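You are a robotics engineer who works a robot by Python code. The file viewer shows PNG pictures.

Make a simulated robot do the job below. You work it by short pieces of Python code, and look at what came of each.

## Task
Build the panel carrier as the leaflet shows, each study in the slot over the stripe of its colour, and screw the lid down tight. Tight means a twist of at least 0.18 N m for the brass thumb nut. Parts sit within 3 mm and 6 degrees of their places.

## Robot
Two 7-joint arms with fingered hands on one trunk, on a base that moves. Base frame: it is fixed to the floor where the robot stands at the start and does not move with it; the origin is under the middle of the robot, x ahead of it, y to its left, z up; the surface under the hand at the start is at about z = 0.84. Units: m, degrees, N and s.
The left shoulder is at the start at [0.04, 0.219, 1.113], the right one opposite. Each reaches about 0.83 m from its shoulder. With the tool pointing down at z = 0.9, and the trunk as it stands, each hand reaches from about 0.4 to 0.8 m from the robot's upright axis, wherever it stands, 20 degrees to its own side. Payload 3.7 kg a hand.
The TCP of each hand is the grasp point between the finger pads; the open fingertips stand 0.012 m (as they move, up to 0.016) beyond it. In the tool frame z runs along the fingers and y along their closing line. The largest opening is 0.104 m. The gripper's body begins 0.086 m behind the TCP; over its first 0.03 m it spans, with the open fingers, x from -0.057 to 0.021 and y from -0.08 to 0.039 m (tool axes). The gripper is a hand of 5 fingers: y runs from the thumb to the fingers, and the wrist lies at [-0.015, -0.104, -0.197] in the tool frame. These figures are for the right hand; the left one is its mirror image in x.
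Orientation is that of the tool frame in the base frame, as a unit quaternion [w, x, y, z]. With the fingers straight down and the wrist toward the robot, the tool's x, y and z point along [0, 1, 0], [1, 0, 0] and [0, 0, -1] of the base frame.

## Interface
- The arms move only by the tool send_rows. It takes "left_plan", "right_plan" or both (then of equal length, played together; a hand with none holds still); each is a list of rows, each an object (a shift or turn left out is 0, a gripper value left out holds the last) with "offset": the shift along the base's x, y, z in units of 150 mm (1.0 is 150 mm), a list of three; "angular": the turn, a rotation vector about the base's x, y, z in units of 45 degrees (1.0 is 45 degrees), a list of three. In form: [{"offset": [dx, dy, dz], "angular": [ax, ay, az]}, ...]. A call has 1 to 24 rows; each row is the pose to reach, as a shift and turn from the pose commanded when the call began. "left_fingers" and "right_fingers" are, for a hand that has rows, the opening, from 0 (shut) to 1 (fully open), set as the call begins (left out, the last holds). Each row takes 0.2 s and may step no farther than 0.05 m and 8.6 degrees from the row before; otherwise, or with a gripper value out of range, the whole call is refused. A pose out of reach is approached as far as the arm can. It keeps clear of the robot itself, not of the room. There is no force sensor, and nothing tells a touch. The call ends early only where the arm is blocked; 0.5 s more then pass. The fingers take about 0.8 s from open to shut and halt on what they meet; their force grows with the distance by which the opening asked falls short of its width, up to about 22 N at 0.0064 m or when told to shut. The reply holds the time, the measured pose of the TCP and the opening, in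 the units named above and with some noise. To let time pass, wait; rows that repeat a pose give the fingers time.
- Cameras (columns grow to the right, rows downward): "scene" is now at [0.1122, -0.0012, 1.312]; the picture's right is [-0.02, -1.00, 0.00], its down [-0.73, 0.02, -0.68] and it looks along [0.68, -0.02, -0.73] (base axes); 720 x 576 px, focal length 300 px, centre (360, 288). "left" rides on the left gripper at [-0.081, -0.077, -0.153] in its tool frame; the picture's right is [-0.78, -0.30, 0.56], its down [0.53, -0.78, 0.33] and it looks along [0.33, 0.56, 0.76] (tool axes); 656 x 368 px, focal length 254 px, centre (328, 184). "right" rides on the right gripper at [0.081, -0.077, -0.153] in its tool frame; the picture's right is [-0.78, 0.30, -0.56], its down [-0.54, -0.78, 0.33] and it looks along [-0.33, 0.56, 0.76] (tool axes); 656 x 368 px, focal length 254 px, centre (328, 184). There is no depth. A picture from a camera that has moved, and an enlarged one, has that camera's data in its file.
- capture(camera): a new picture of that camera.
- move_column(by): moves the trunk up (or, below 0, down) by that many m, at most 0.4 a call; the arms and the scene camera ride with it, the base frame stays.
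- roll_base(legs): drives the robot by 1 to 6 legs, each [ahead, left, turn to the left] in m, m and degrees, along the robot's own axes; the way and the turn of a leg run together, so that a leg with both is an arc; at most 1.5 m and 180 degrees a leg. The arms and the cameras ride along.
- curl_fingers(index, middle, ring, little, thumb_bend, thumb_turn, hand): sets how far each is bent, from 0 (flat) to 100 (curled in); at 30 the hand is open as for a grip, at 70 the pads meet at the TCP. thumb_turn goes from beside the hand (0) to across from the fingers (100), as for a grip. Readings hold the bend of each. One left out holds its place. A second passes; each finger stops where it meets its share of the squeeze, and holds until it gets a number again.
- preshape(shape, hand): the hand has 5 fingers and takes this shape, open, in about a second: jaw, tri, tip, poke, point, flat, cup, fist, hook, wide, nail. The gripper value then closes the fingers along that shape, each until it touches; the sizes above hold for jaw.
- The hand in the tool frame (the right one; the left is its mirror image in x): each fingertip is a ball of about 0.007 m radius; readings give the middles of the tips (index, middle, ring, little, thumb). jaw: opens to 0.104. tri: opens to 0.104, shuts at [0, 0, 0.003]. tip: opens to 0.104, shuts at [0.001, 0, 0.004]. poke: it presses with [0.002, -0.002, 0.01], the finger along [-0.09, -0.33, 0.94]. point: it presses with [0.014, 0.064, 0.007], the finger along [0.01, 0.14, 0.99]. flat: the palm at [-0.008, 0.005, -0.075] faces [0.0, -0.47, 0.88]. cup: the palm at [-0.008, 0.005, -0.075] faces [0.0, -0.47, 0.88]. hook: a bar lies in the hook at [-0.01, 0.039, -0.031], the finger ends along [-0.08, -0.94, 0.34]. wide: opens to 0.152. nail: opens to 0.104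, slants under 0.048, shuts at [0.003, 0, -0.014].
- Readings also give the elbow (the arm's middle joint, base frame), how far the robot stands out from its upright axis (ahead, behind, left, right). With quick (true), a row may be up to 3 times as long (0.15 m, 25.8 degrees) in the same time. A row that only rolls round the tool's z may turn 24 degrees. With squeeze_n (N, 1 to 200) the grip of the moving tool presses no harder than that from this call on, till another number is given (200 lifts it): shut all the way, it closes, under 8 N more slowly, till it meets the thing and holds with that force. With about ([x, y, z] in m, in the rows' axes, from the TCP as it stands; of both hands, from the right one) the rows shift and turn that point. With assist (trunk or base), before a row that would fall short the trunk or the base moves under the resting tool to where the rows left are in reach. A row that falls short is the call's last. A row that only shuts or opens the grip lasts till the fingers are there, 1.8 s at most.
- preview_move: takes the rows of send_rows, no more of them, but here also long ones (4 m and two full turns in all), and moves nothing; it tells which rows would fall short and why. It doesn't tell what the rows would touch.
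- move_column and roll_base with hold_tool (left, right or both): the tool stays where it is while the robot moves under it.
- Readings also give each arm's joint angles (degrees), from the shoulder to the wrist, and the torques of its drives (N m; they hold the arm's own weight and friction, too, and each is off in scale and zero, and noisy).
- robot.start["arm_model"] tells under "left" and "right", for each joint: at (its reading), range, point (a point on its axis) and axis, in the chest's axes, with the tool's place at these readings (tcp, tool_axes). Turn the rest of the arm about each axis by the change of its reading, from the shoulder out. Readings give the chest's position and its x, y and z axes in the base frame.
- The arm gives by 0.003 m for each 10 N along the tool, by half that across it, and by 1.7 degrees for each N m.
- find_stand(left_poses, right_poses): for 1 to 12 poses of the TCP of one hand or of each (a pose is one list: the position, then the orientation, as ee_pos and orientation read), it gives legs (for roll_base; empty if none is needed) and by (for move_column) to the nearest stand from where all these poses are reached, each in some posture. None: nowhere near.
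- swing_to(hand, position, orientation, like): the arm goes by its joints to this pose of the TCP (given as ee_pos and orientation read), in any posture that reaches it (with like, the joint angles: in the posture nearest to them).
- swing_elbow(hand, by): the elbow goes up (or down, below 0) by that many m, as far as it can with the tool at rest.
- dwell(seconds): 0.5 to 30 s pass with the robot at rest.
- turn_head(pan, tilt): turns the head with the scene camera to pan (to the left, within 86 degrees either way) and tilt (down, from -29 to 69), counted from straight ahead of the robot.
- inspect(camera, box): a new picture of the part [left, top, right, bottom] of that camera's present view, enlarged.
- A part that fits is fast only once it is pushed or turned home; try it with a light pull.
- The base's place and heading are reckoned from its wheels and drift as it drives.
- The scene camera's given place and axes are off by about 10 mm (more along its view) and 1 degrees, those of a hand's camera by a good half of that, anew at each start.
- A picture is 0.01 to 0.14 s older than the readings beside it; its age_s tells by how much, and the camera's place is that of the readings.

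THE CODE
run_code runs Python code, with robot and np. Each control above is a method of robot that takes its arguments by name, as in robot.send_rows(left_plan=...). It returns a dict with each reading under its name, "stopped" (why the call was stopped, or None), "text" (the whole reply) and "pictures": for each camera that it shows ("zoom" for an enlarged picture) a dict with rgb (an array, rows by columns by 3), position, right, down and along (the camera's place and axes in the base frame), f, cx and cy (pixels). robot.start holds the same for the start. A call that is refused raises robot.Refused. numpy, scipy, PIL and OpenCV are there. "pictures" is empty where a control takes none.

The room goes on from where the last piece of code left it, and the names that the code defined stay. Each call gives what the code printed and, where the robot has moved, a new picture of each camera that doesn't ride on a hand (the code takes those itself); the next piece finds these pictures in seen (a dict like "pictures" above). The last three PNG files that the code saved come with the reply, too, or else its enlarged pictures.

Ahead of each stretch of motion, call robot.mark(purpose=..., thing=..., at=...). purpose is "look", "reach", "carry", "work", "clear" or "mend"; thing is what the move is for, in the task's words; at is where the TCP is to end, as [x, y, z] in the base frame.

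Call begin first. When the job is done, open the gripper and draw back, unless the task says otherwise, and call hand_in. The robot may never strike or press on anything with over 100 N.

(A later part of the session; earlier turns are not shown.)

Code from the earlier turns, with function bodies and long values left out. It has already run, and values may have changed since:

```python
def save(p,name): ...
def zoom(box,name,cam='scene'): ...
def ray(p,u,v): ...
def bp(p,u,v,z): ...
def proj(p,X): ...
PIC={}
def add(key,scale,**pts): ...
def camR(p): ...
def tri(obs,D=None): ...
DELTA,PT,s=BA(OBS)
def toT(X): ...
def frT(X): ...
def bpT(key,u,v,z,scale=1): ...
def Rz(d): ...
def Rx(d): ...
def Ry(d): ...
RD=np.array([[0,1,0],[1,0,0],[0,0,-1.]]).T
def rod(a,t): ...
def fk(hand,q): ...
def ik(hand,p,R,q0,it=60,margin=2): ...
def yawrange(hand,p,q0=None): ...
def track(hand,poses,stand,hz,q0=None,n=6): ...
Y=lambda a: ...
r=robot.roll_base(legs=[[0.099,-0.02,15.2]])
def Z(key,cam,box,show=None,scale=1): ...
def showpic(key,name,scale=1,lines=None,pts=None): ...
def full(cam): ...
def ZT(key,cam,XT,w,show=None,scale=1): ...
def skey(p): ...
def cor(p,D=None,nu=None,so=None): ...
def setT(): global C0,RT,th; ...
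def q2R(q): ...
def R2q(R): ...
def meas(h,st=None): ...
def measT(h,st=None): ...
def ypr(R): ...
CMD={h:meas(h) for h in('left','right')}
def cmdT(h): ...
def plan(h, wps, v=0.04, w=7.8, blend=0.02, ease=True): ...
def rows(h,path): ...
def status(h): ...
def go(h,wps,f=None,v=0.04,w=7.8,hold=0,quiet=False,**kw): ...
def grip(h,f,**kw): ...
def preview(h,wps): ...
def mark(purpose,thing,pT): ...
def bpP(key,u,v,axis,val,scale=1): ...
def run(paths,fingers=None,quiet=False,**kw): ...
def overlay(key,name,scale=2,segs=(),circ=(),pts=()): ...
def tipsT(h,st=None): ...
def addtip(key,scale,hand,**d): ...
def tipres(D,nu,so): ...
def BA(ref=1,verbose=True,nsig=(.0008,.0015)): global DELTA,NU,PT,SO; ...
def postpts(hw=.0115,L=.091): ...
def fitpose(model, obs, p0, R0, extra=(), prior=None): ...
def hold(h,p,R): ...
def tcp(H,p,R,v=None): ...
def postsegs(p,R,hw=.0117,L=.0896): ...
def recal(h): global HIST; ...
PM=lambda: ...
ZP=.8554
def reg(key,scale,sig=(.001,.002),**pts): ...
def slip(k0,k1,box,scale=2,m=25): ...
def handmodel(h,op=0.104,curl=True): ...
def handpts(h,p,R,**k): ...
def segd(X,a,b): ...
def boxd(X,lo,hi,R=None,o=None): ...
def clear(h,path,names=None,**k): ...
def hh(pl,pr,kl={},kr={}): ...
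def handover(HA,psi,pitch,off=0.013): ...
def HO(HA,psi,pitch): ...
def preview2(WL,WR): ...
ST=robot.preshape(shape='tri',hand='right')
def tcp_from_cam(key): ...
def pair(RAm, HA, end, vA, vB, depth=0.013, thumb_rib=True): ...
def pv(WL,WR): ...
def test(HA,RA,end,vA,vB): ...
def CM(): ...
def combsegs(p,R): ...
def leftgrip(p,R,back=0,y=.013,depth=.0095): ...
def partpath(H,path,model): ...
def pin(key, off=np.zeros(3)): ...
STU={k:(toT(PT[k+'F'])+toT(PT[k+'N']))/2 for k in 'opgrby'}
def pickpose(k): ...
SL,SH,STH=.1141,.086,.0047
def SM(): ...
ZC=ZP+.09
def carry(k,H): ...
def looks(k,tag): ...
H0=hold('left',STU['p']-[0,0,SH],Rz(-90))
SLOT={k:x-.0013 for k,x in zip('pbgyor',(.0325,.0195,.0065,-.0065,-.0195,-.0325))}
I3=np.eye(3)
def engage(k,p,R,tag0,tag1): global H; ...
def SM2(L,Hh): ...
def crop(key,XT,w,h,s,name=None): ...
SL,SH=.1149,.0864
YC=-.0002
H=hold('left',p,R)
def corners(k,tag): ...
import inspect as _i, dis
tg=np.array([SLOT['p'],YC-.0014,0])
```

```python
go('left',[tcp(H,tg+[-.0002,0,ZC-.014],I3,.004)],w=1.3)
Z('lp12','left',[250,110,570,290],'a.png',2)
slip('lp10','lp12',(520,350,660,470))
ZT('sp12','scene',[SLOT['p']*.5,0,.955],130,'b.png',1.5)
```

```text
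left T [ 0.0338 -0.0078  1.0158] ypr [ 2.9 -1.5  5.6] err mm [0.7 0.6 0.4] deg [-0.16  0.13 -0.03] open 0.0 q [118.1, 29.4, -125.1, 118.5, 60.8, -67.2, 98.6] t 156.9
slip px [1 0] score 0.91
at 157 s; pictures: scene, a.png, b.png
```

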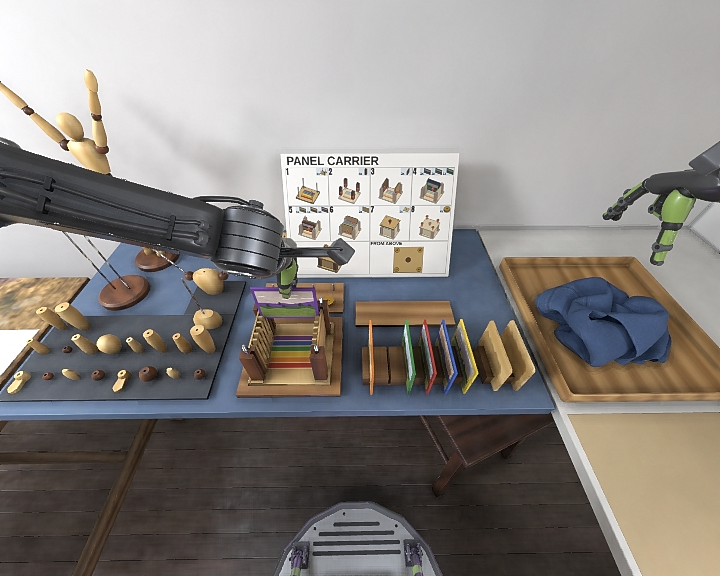

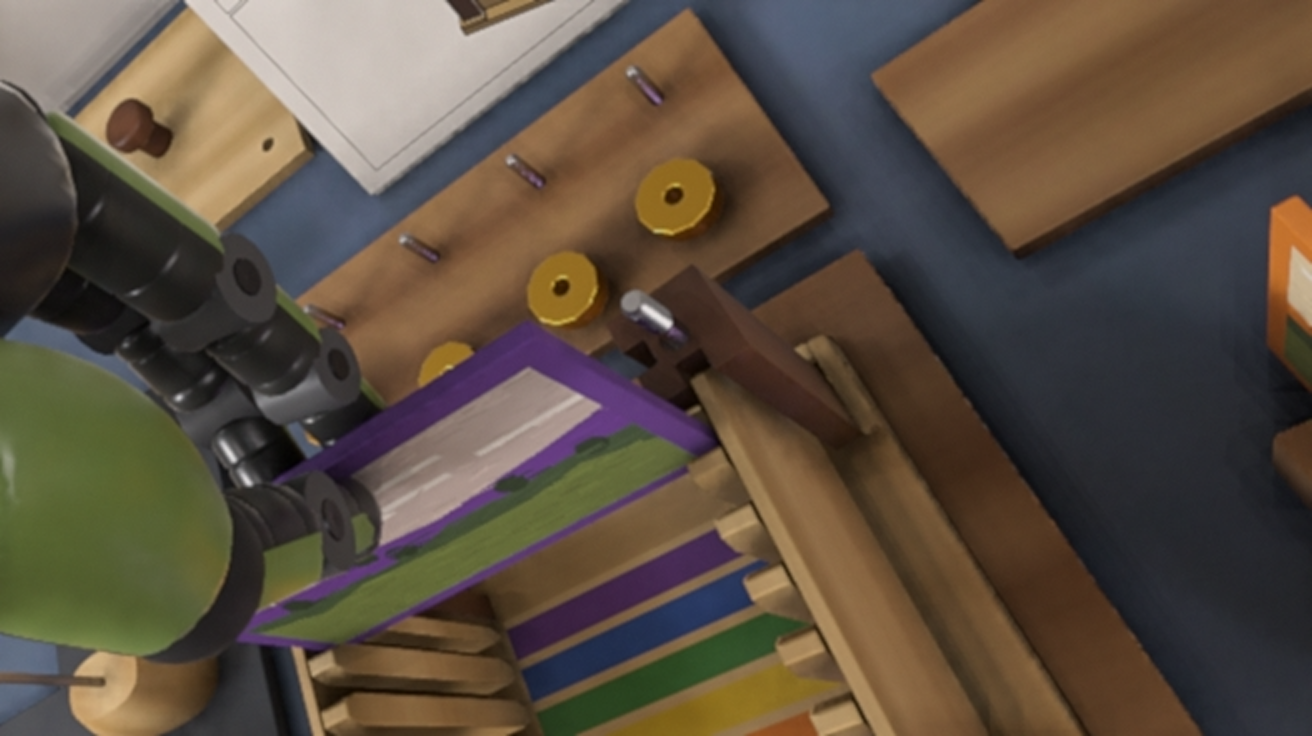

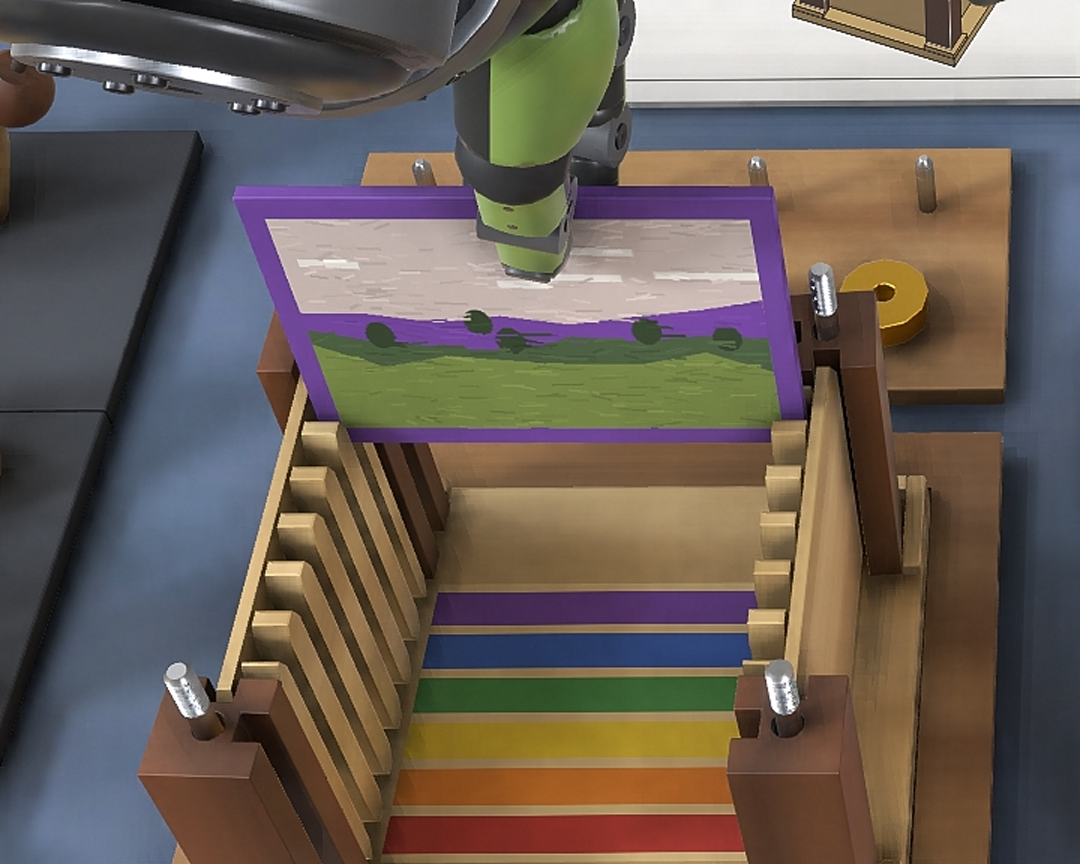

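```python
W=[tcp(H,tg+[0,0,ZP+.012],I3,.012),tcp(H,tg+[0,0,ZP+.001],I3,.005)]
clear('left',plan('left',W),names=['rods','posts','mrod'],op=.006)
go('left',W,w=1.3)
Z('lp13','left',[250,110,570,290],'a.png',2)
slip('lp12','lp13',(520,350,620,420))
ZT('sp13','scene',[SLOT['p']*.5,0,.93],130,'b.png',1.5)
```

```text
{'rods': (24, 8), 'posts': (25, 8), 'mrod': (141, 8)} of 9
left T [ 0.0326 -0.0086  0.9399] ypr [ 3.1 -1.5  5.6] err mm [-0.7 -0.3 -0.5] deg [-0.16  0.12  0.13] open 0.0 q [105.7, 28.3, -126.4, 116.0, 47.9, -67.8, 104.6] t 159.2
slip px [-6 17] score 0.35
at 159 s; pictures: scene, a.png, b.png
```

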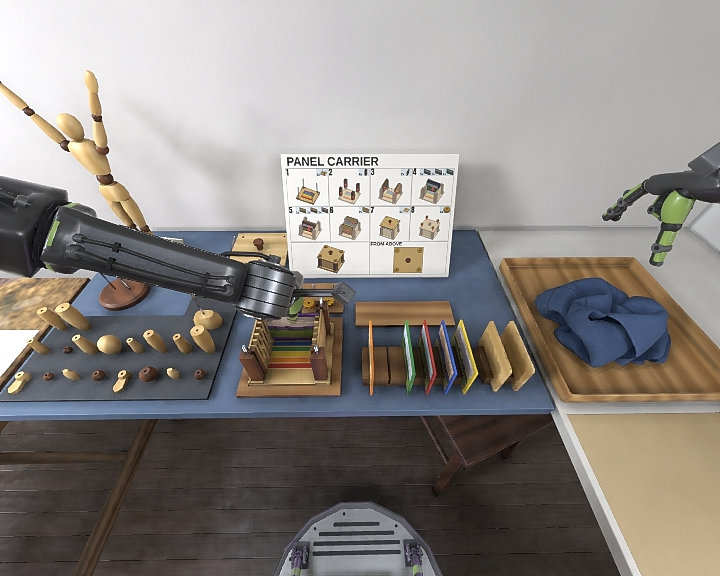

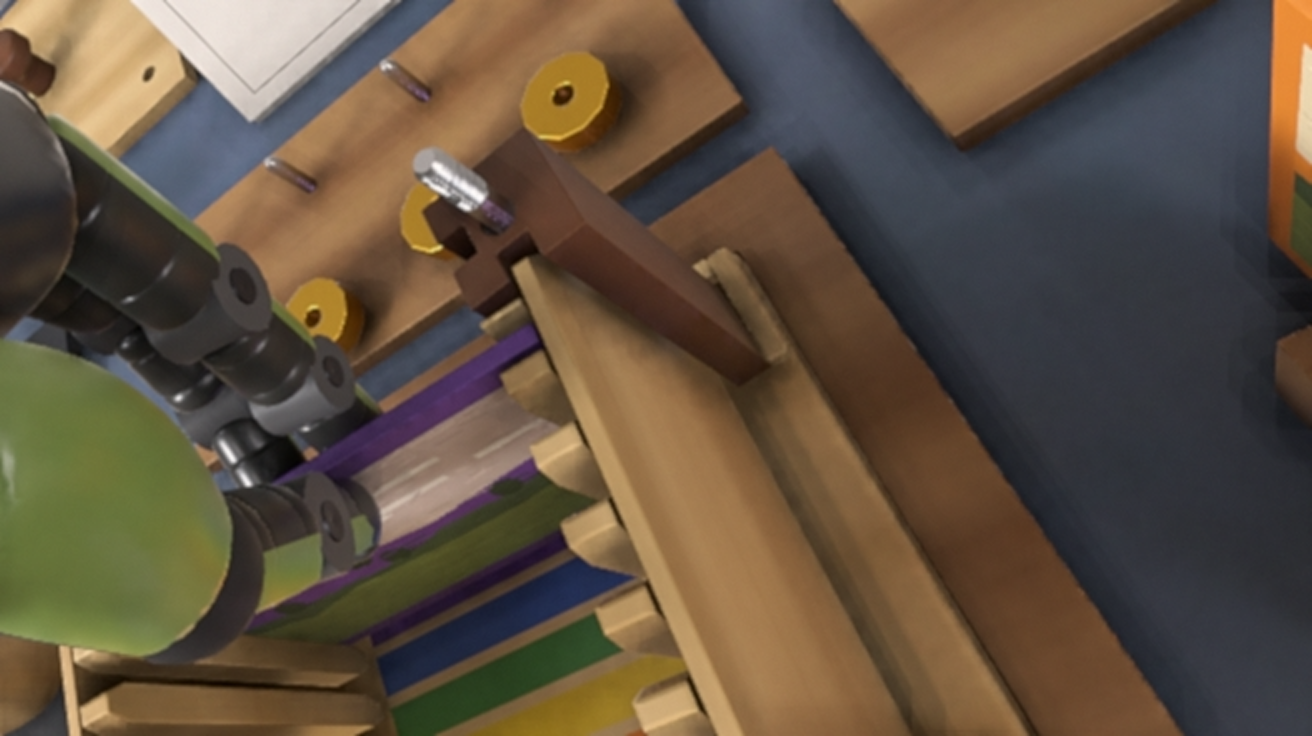

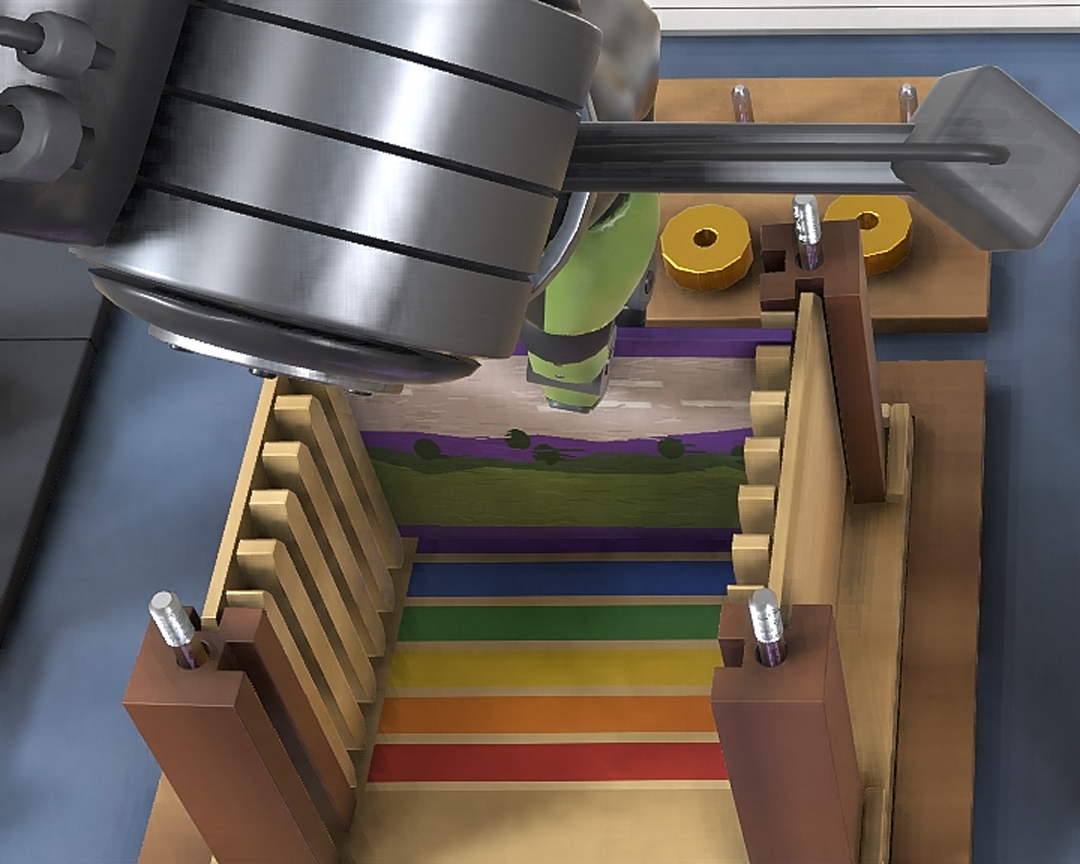

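```python
Rh=(Rz(2.9)@Ry(-1.5)@RD).T
top=np.array([.006,-.0015,-.003])
Hn=('left',top-Rh@[0,0,SH],Rh)
def pick(k,dz=0,v=None): return tcp(Hn,STU[k]-[0,0,SH-dz],Rz(-90),v)
print(pick('b')[0],ypr(pick('b')[1]))
c,_=cmdT('left')
W=[(c+[0,0,.03],None,.02),(c+[-.005,-.02,.075],Y(-12)),pick('b',.065),pick('b',.022,.025)]
print(pv(W+[pick('b')],None))
clear('left',plan('left',W),op=.012)
```

```text
[-0.0414 -0.3055  0.932 ] [-87.1  -1.5   0. ]
every row is in reach
{'mrod': (142, 0), 'leaf': (211, 0), 'rods': (30, 0), 'posts': (26, 0), 'studies': (4, 15), 'walls': (63, 15), 'mann': (133, 0), 'table': (97, 0)} of 16
at 159 s; pictures: scene
```

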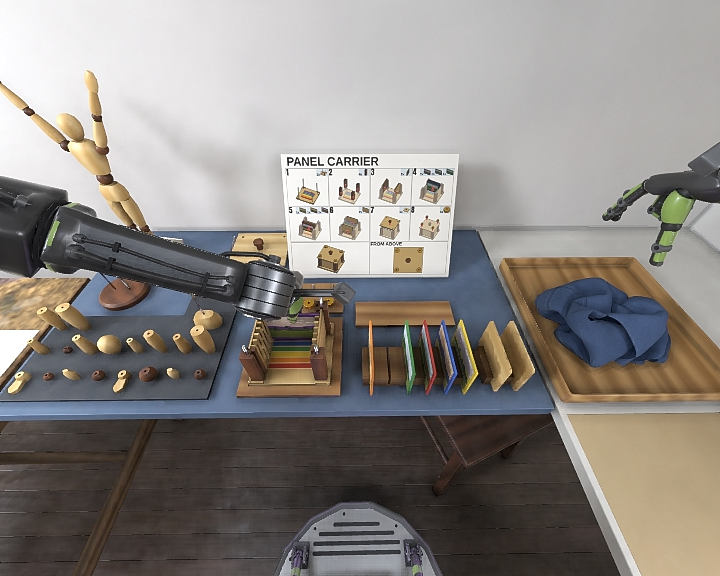

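```python
top=np.array([.006,-.0008,-.003]); Hn=('left',top-Rh@[0,0,SH],Rh)
mark('clear','purple study',c+[0,0,.03])
grip('left',.11)
mark('reach','blue study',pick('b')[0])
W=[(c+[0,0,.03],None,.02),(c+[-.005,-.02,.075],Y(-12)),pick('b',.065),pick('b',.017,.025)]
go('left',W); print(ST['left_fingertips'])
Z('lb0','left',[190,130,450,276],'a.png',2)
ZT('sb0','scene',STU['b'],130,'b.png',1.5)
ZT('sb0c','scene',[0,0,.92],130,'c.png',1.5)
```

```text
left T [ 0.0327 -0.0086  0.9401] ypr [ 2.9 -1.5  5.6] err mm [-0.6 -0.3 -0.3] deg [-0.16  0.13 -0.03] open 0.0105 q [105.7, 28.3, -126.3, 116.0, 48.0, -67.8, 104.6] t 160.5
left T [-0.0417 -0.3062  0.9496] ypr [-87.1  -1.4  -0.2] err mm [-0.2 -1.3  0.6] deg [0.13 0.23 0.03] open 0.0105 q [92.4, 1.5, -107.4, 85.0, 99.4, -34.7, -7.8] t 164.4
[[-0.0086, 0.0128, 0.0037], [0.0094, 0.0127, 0.0034], [0.0248, -0.0067, -0.0562], [0.0358, -0.0073, -0.0626], [-0.0004, -0.014, 0.0033]]
at 164 s; pictures: scene, a.png, b.png, c.png
```

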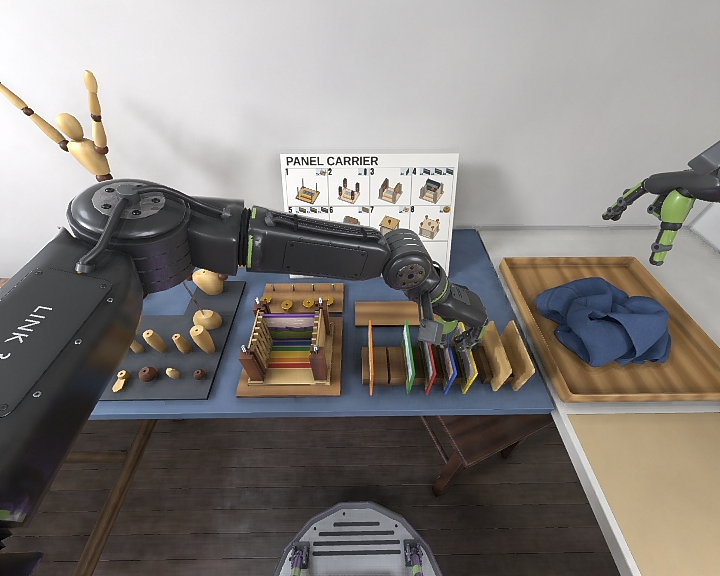

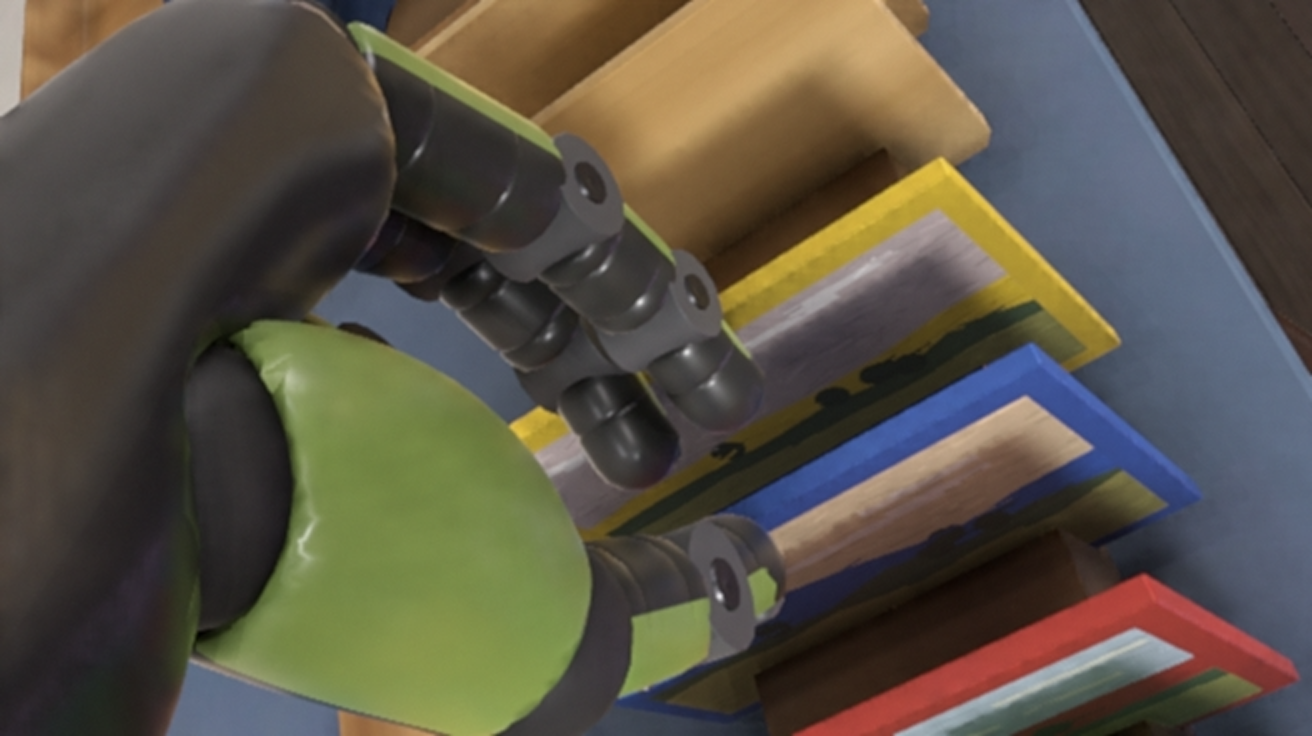

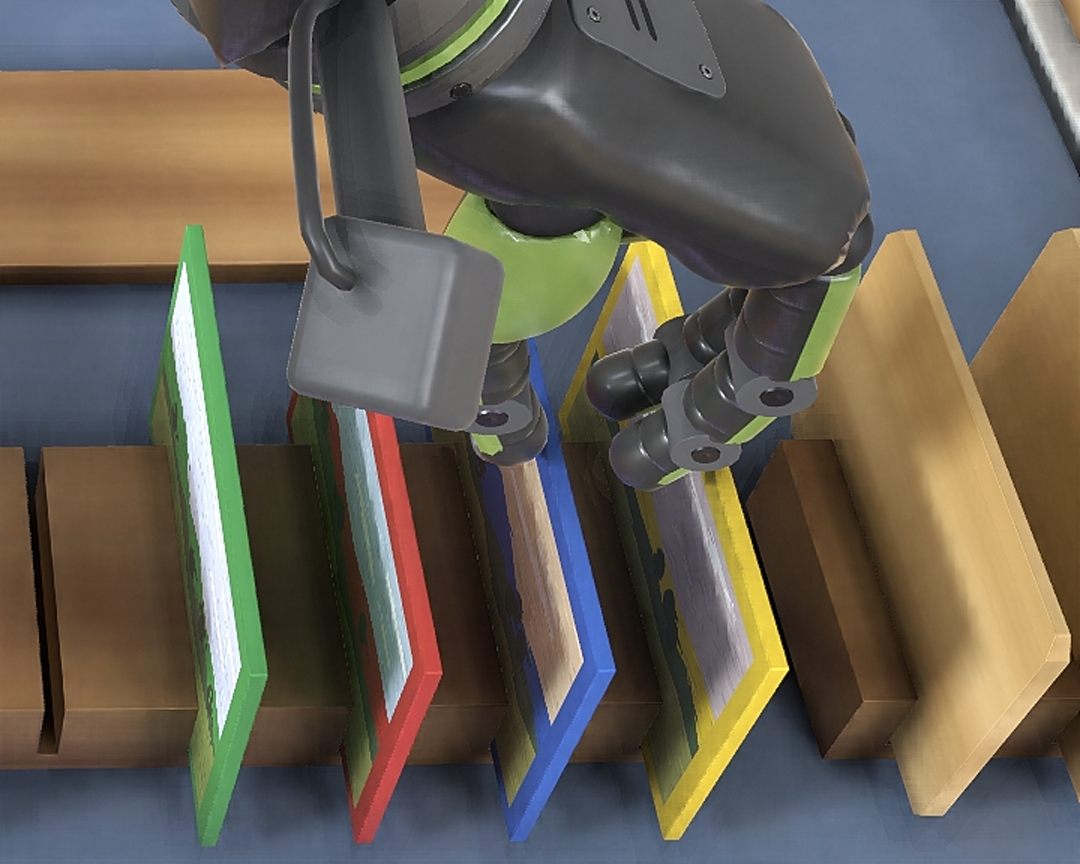

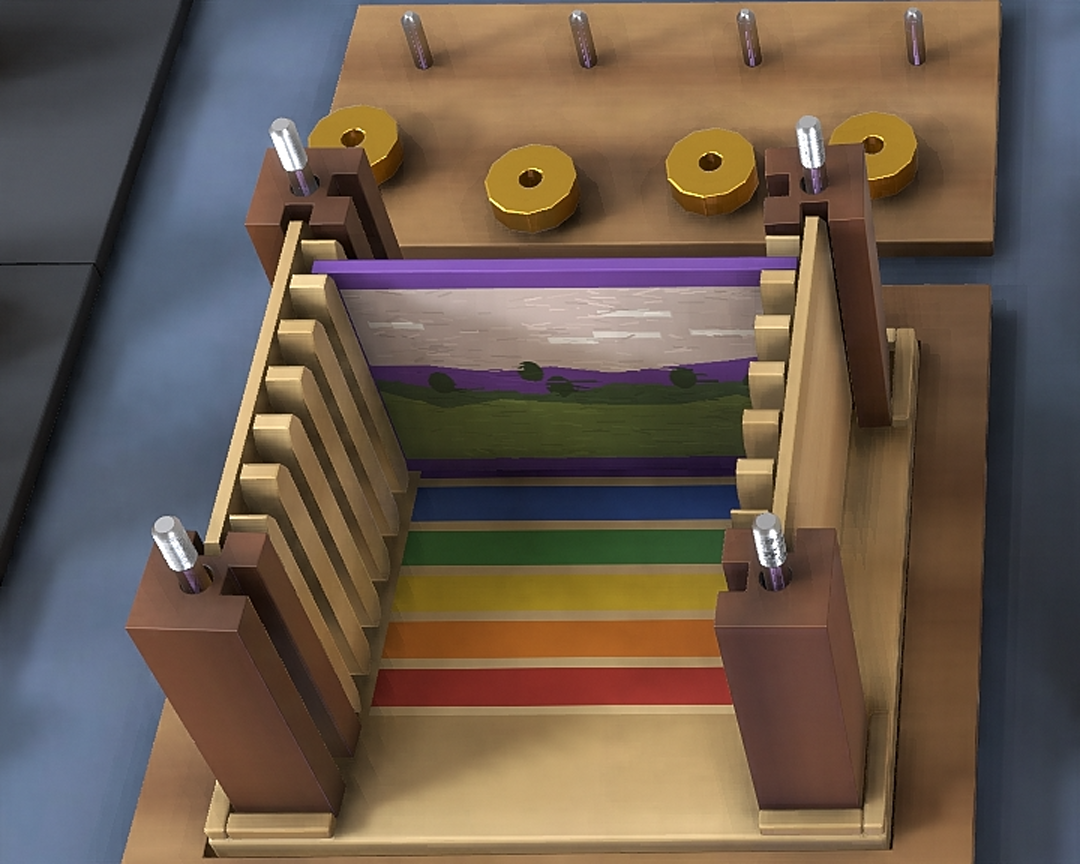

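```python
pin('lb0')
print(bpT('lb0',1035,344,.935,2),bpT('lb0',740,505,.935,2), STU['b'])
print([t.round(4) for t in tipsT('left')])
```

```text
pin [ 1.8  2.9 -0.3  3.  -5.2  2.7]
[-0.0941 -0.3038  0.935 ] [-0.0415 -0.3041  0.935 ] [-0.0355 -0.3036  0.935 ]
[array([-0.0497, -0.3195,  0.9462]), array([-0.0317, -0.3184,  0.9465]), array([-0.0171, -0.2969,  1.0055]), array([-0.0062, -0.2955,  1.0119]), array([-0.0428, -0.2923,  0.946 ])]
at 164 s; pictures: none, as the robot has not moved
```

```python
p,R=pick('b'); go('left',[(p+[0,.0007,0],R,.009)])
run({'left':[CMD['left']]*4},{'left':0},squeeze_n=20); print(ST['left_fingertips'])
Z('lb1','left',[190,130,450,276],'a.png',2)
ZT('sb1','scene',STU['b'],130,'b.png',1.5)
```

```text
left T [-0.0406 -0.3053  0.9306] ypr [-86.9  -1.3  -0.4] err mm [ 0.8 -1.2 -1.4] deg [0.16 0.46 0.14] open 0.0105 q [91.2, 1.1, -109.3, 84.1, 99.1, -32.7, -8.5] t 165.5
left T [-0.0406 -0.3055  0.9308] ypr [-86.9  -1.2  -0.3] err mm [ 0.9 -1.4 -1.2] deg [0.26 0.33 0.14] open 0.0 q [91.2, 1.1, -109.4, 84.2, 99.0, -32.7, -8.4] t 167.4
[[-0.011, 0.0056, 0.004], [0.0068, 0.0071, 0.0035], [0.0251, -0.0061, -0.0646], [0.0358, -0.0061, -0.0702], [-0.0001, -0.0065, 0.0037]]
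at 167 s; pictures: scene, a.png, b.png
```

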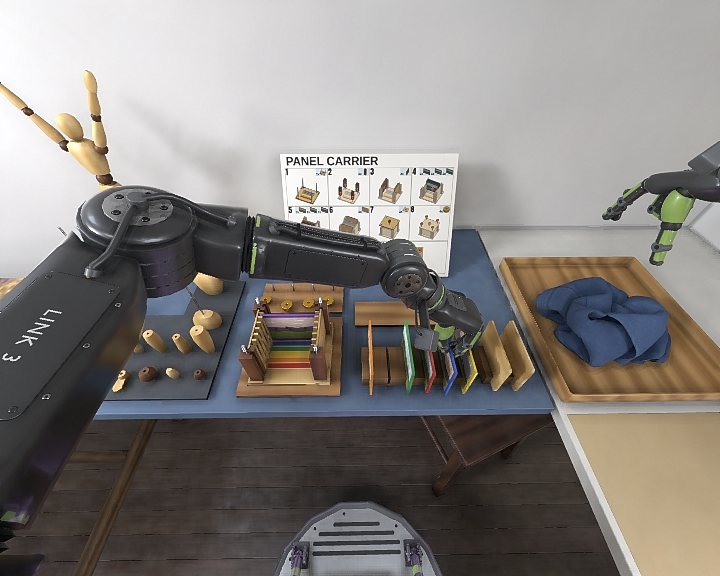

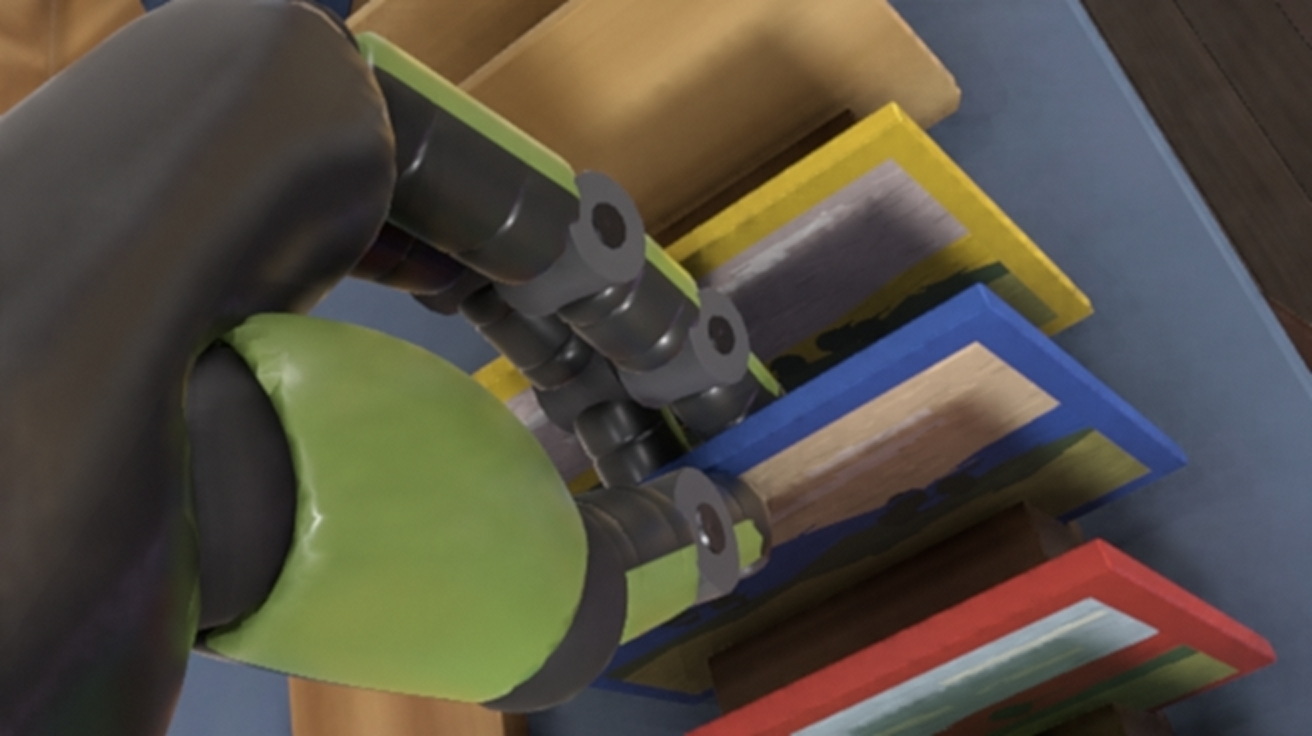

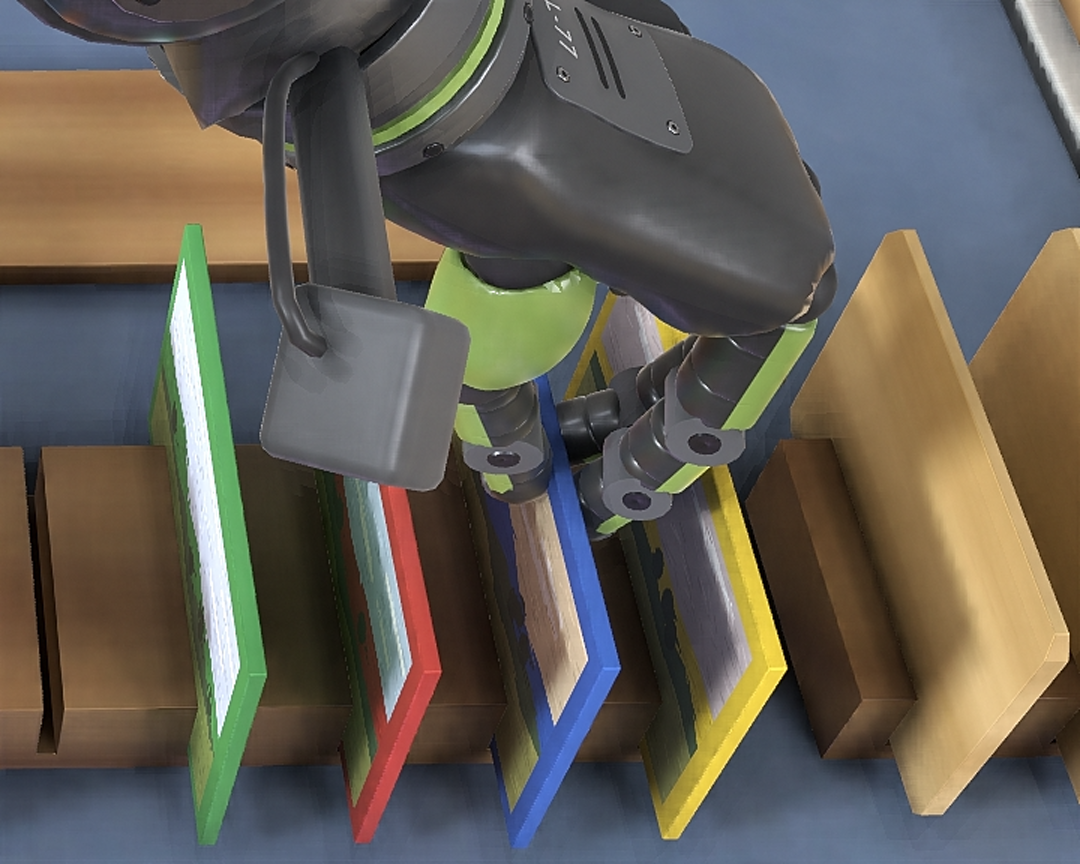

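```python
H0=hold('left',STU['b']+[0,-.0005,-SH],Rz(-90)); H=H0
carry('b',H0)
looks('b','b2')
```

```text
left T [ 0.0172 -0.0077  1.0329] ypr [ 2.6 -1.4 -0.1] err mm [-1.  -1.7 -0.9] deg [-0.14  0.12 -0.26] open 0.0 q [122.3, 34.2, -125.9, 123.6, 61.4, -63.0, 100.7] t 171.5
[[-0.01, 0.0063, 0.0037], [0.0131, 0.0048, 0.0025], [0.0255, -0.0041, -0.0666], [0.0369, -0.0048, -0.0711], [-0.0009, -0.0087, 0.0033]]
at 171 s; pictures: scene, a.png, b.png
```

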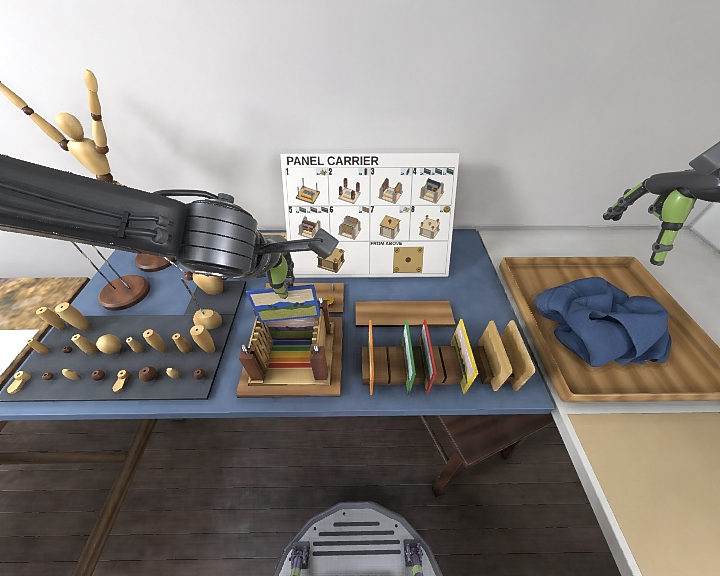

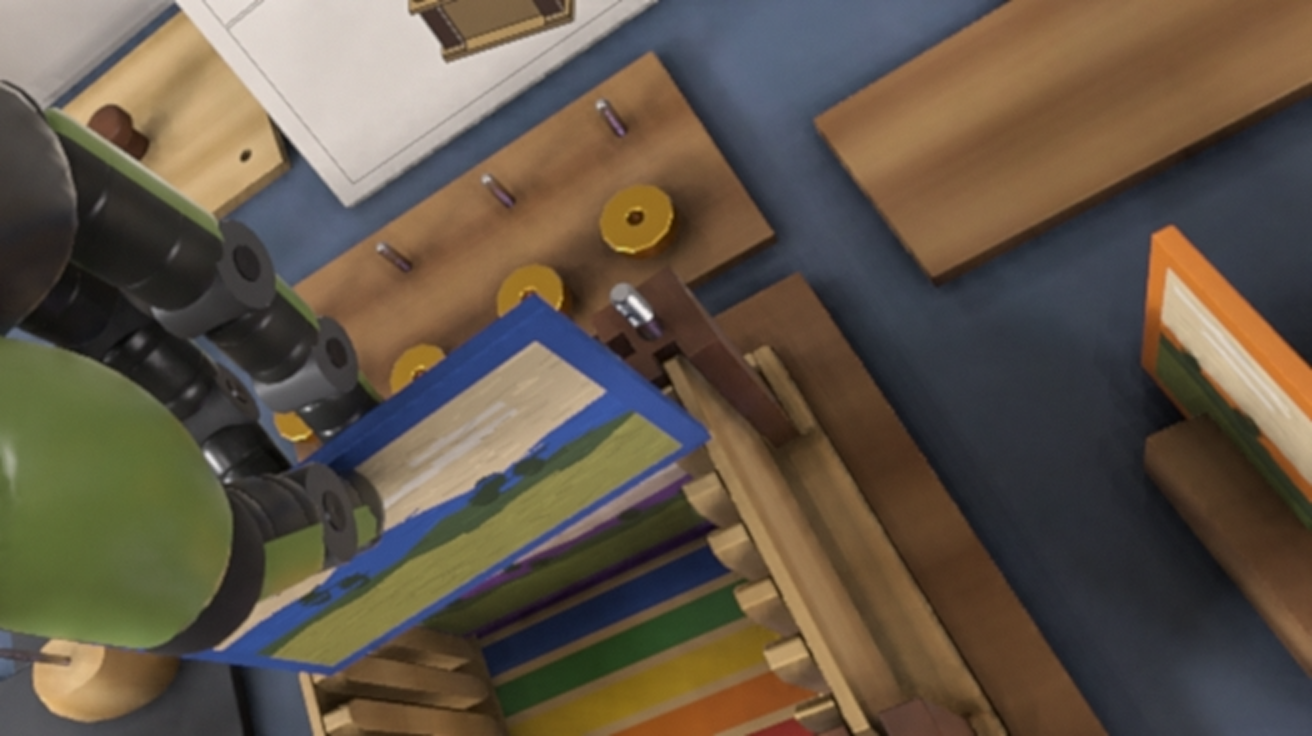

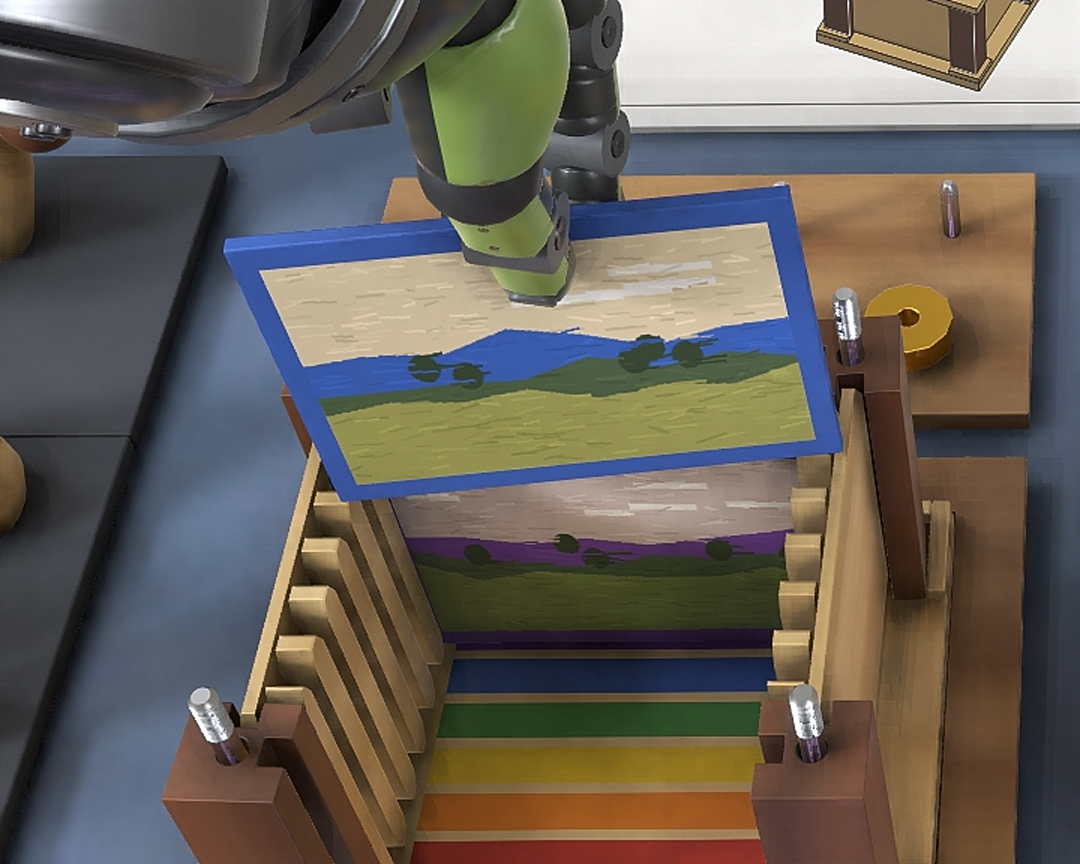

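```python
looks('b','b3')
slip('lb2','lb3',(520,350,660,470))
r=robot.capture(camera='left'); print(r['left_fingertips'],r['left_opening'],r['time'])
print({k:toT(PT[k]).round(4) for k in PT if k[0] in 'RLtpn' and len(k)<4})
```

```text
slip px [0 0] score 1.00
Traceback (most recent call last):
  File "code107", line 3, in <module>
    r=robot.capture(camera='left'); print(r['left_fingertips'],r['left_opening'],r['time'])
                                          ~^^^^^^^^^^^^^^^^^^^
KeyError: 'left_fingertips'
at 171 s; pictures: a.png, b.png
```

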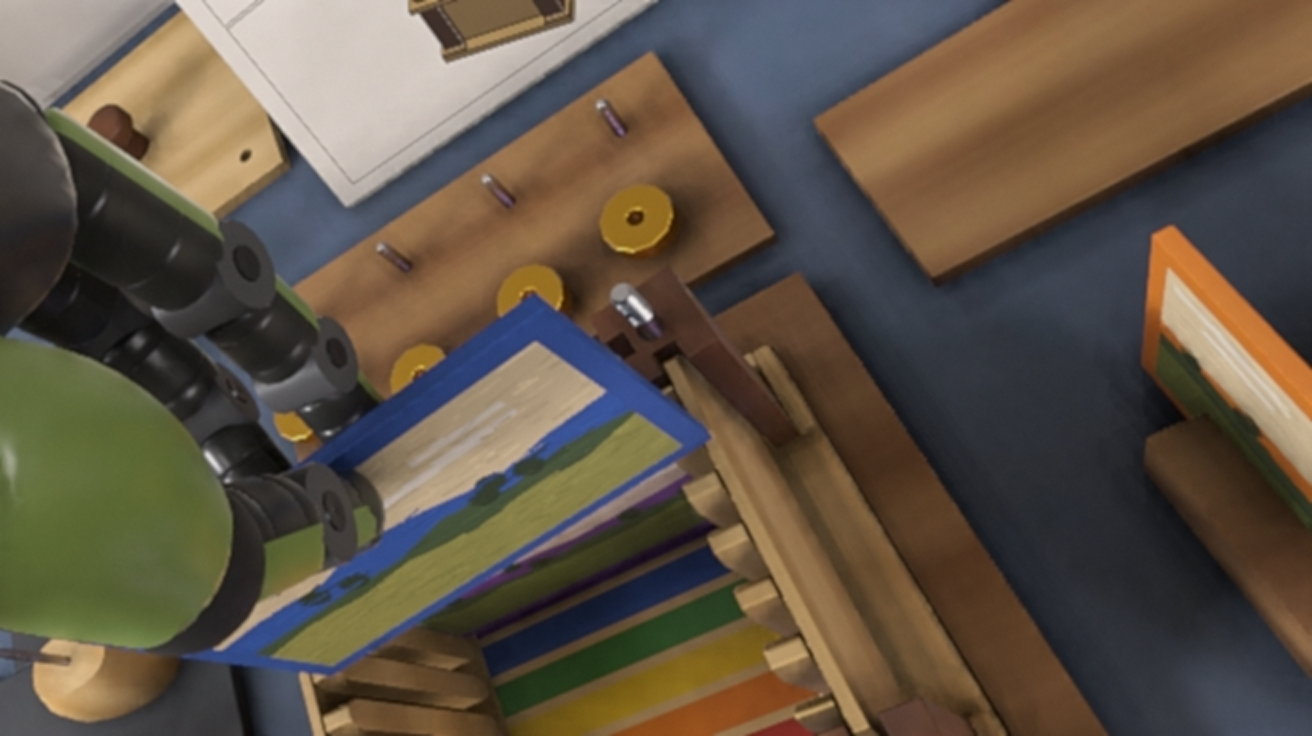

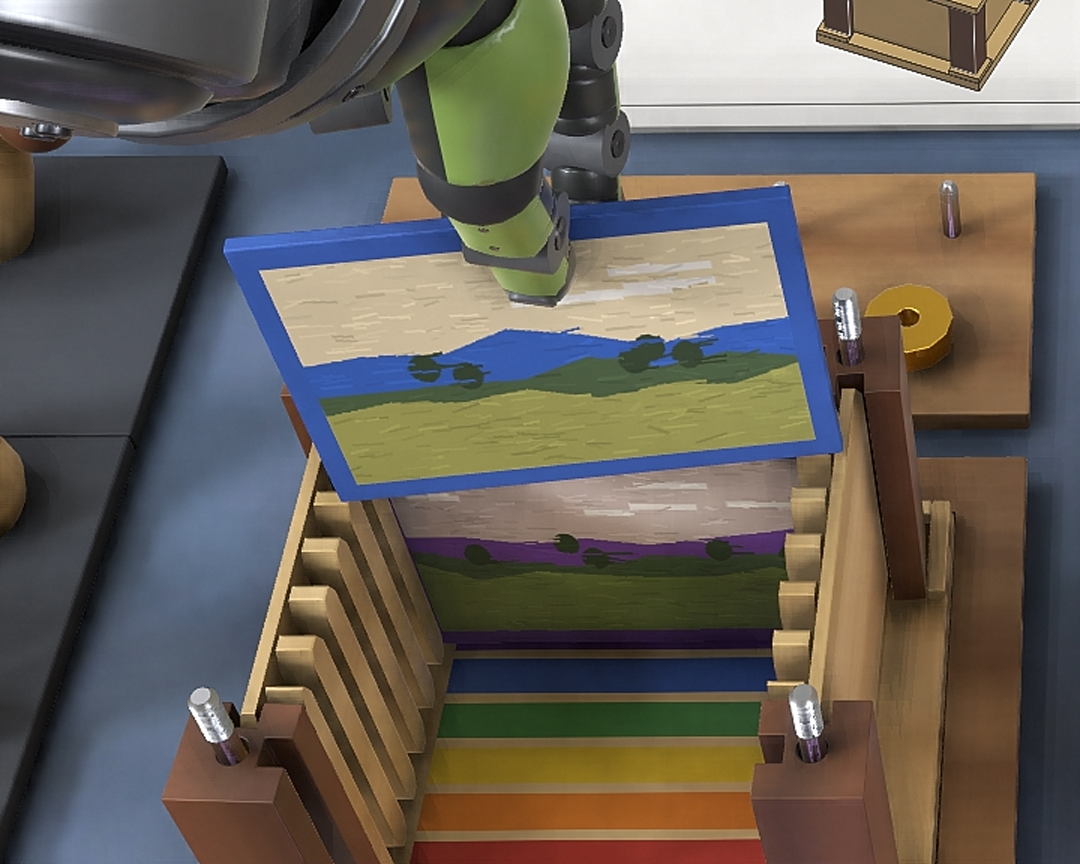

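```python
print({k:toT(PT[k]).round(4) for k in PT if k[0] in 'RLtpn' and len(k)<4})
def SM2(b=.0065):
    d=SM()
    for n,(y,z) in dict(TL=(1,1),TR=(-1,1),BL=(1,0),BR=(-1,0)).items():
        d['i'+n]=np.array([-STH/2,y*(SL/2-b),b if z==0 else SH-b])
    return d
reg('sb3',1.5,tFL=(203,695),tFR=(803,692),tBR=(846,296),n4=(908,317))
pin('lb3')
for k,s in(('lb3',2),('sb3',1.5)): print(k,{n:(proj(cor(PIC[k]),PT[n])*s).round() .tolist() for n in('tBR','n4','R6','R5','R4','R3','R2','L5','L4','L3')})
obs={'sb3':(1.5,dict(TL=(224,251),TLb=(226,239),TR=(791,197),TRb=(789,184),BL=(342,502),BR=(842,451),iTL=(259,270),iTR=(769,222),iBL=(356,484),iBR=(816,439))),
'lb3':(2,dict(TRb=(533,292),BR=(705,444),BRb=(711,435),BL=(334,673),iTR=(537,340),iBR=(683,446),iBL=(330,665)))}
p0=np.array([SLOT['b'],0,ZC+.005])
p,R=fitpose(SM2,obs,p0,I3,extra=(.0065,))
p,R=fitpose(SM2,obs,p0,I3,extra=(.0065,),prior=[10,10,.3,10,10,10])
```

```text
{'n1': array([0.141 , 0.0865, 0.8602]), 'n2': array([0.1254, 0.0325, 0.8601]), 'n3': array([ 0.131 , -0.0184,  0.8601]), 'n4': array([ 0.1368, -0.065 ,  0.8601]), 'pB': array([-0.0924, -0.196 ,  0.8491]), 'pF': array([ 0.0219, -0.1964,  0.935 ]), 'pFL': array([0.0379, 0.0479, 0.8547]), 'pFR': array([ 0.0379, -0.0479,  0.8546]), 'pN': array([-0.0924, -0.1961,  0.9349]), 'tBL': array([0.0544, 0.0621, 0.9667]), 'tBR': array([ 0.054 , -0.0622,  0.9668]), 'tFL': array([-0.0541,  0.0619,  0.9668]), 'tFR': array([-0.0542, -0.0622,  0.9668]), 'R2': array([ 0.0247, -0.0507,  0.9454]), 'L2': array([0.0247, 0.0505, 0.9454]), 'R3': array([ 0.0117, -0.0507,  0.9454]), 'L3': array([0.0117, 0.0505, 0.9454]), 'R4': array([-0.0013, -0.0507,  0.9454]), 'L4': array([-0.0013,  0.0505,  0.9454]), 'R5': array([-0.0143, -0.0507,  0.9454]), 'L5': array([-0.0143,  0.0505,  0.9454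]), 'R6': array([-0.0273, -0.0507,  0.9454]), 'L6': array([-0.0273,  0.0505,  0.9454])}
reg sb3 [-0.3  0.6 -1.   0.8 -0.  -3.8] res [ 0.   0.3  0.1  0.3 -1.6 -0.4  0.6 -0.3]
pin [-1.  -0.1  0.9 -0.4 -3.6 -0.9]
lb3 {'tBR': [630.0, 294.0], 'n4': [644.0, 215.0], 'R6': [781.0, 666.0], 'R5': [750.0, 606.0], 'R4': [722.0, 551.0], 'R3': [695.0, 498.0], 'R2': [670.0, 449.0], 'L5': [372.0, 770.0], 'L4': [358.0, 717.0], 'L3': [345.0, 667.0]}
sb3 {'tBR': [844.0, 295.0], 'n4': [909.0, 317.0], 'R6': [772.0, 638.0], 'R5': [778.0, 589.0], 'R4': [783.0, 541.0], 'R3': [788.0, 495.0], 'R2': [793.0, 450.0], 'L5': [326.0, 591.0], 'L4': [338.0, 543.0], 'L3': [350.0, 497.0]}
fit p [ 0.0167 -0.0052  0.9495] rot xyz deg vs nominal [-1.82 -0.07  5.34] extra [5.47] sd mm [0.42 0.31 0.58] deg [0.18 0.19 0.18]
 res [-0.1  1.2  0.9 -2.2 -2.1  2.1 -0.8 -0.2 -1.7 -1.  -1.4  0.1 -0.  -1.4 -2.6 -1.1  0.8  0.  -1.9  0.2  4.9 -0.7  7.2 -3.2 -1.5 -7.1  2.3  2.6  3.1
  0.5  3.8 -0.4  6.   0.8]
fit p [ 0.0163 -0.0054  0.9501] rot xyz deg vs nominal [-1.81 -0.13  5.34] extra [5.48] sd mm [0.28 0.22 0.33] deg [0.16 0.18 0.18]
 res [-0.3  1.1  0.7 -2.3 -1.7  2.  -0.4 -0.4 -1.7 -1.1 -1.1 -0.  -0.1 -1.6 -2.2 -1.2  0.8 -0.1 -1.6  0.1  5.3 -0.6  7.7 -3.  -1.  -7.   2.1  3.1  3.5
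  0.7  4.2 -0.2  5.9  1.3 -0.1 -0.3 -0.5 -0.2 -0.   0.6]
at 171 s; pictures: none, as the robot has not moved
```

```python
def SM2(b=.007,bz=.007):
    d=SM()
    for n,(y,z) in dict(TL=(1,1),TR=(-1,1),BL=(1,0),BR=(-1,0)).items():
        d['i'+n]=np.array([-STH/2,y*(SL/2-b),bz if z==0 else SH-bz])
    return d
reg('lb3',2,sig=(.001,.003),tBR=(622,292),n4=(636,217),R3=(686,493),R4=(711,544),R5=(738,597),R6=(768,657))
print(tcp_from_cam('lb3')[0],cmdT('left')[0])
p,R=fitpose(SM2,obs,p0,I3,extra=(.0065,.0065))
p,R=fitpose(SM2,{'sb3':obs['sb3']},p0,I3,extra=(.0065,.0065),prior=[10,10,.3,10,10,10])
p,R=fitpose(SM2,obs,p0,I3,extra=(.0065,.0065),prior=[10,10,.3,10,10,10])
def drawS(key,p,R,png,scale,M=None):
    M=M or SM(); P={n:p+R@m for n,m in M.items()}
    E=[('TL','TR'),('TR','BR'),('BR','BL'),('BL','TL'),('TLb','TRb'),('TRb','BRb'),('TR','TRb'),('BR','BRb'),('TL','TLb')]
    overlay(key,png,scale,[(P[a],P[b]) for a,b in E],pts=[toT(PT[n]) for n in PT if n[0] in 'RLt' and len(n)<4])
drawS('lb3',p,R,'a.png',2); drawS('sb3',p,R,'b.png',1.5)
```

```text
reg lb3 [-0.8  0.7 -2.8  0.6 -0.4 -1.1] res [-0.5  0.1  0.1 -1.1 -0.4 -0.1  0.1  0.   0.4  0.8  0.1 -0. ]
[ 0.0154 -0.0076  1.0359] [ 0.0182 -0.0059  1.0338]
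fit p [ 0.0146 -0.0061  0.9516] rot xyz deg vs nominal [-2.06  0.33  5.02] extra [5.31 6.36] sd mm [0.34 0.19 0.45] deg [0.13 0.22 0.15]
 res [-0.9  0.3  0.2 -3.1 -1.5  1.5 -0.1 -0.8 -1.3  0.1  0.2  1.8 -0.4 -0.3 -1.   0.4 -0.1 -0.4 -0.3  0.1  1.2 -1.5  4.9 -3.2 -3.7 -7.1  0.5  1.6  0.9
  0.2  1.  -1.2  2.9 -0.2]
fit p [ 0.0157 -0.0059  0.9505] rot xyz deg vs nominal [-1.92  0.04  5.39] extra [5.16 6.04] sd mm [0.32 0.17 0.33] deg [0.13 0.24 0.17]
 res [ 0.2  1.5  1.1 -1.9 -1.   1.7  0.3 -0.7 -0.9 -0.   0.   0.4 -0.1  0.2 -0.2 -0.3  0.2  0.1  0.2 -0.6 -0.1 -0.4  0.2 -0.2  0.   0.6]
fit p [ 0.015  -0.0059  0.9509] rot xyz deg vs nominal [-2.06  0.41  5.  ] extra [5.24 6.37] sd mm [0.31 0.17 0.37] deg [0.13 0.22 0.16]
 res [-0.6  0.4  0.5 -3.  -1.8  1.8 -0.4 -0.6 -1.2  0.3 -0.1  2.  -0.3 -0.1 -1.1  0.6 -0.2 -0.3 -0.3  0.3  0.9 -1.7  4.5 -3.4 -4.1 -7.2  0.7  1.1  0.8
 -0.2  0.8 -1.5  3.  -0.7 -0.2 -0.4  1.1 -0.2  0.   0.5]
at 171 s; pictures: a.png, b.png
```

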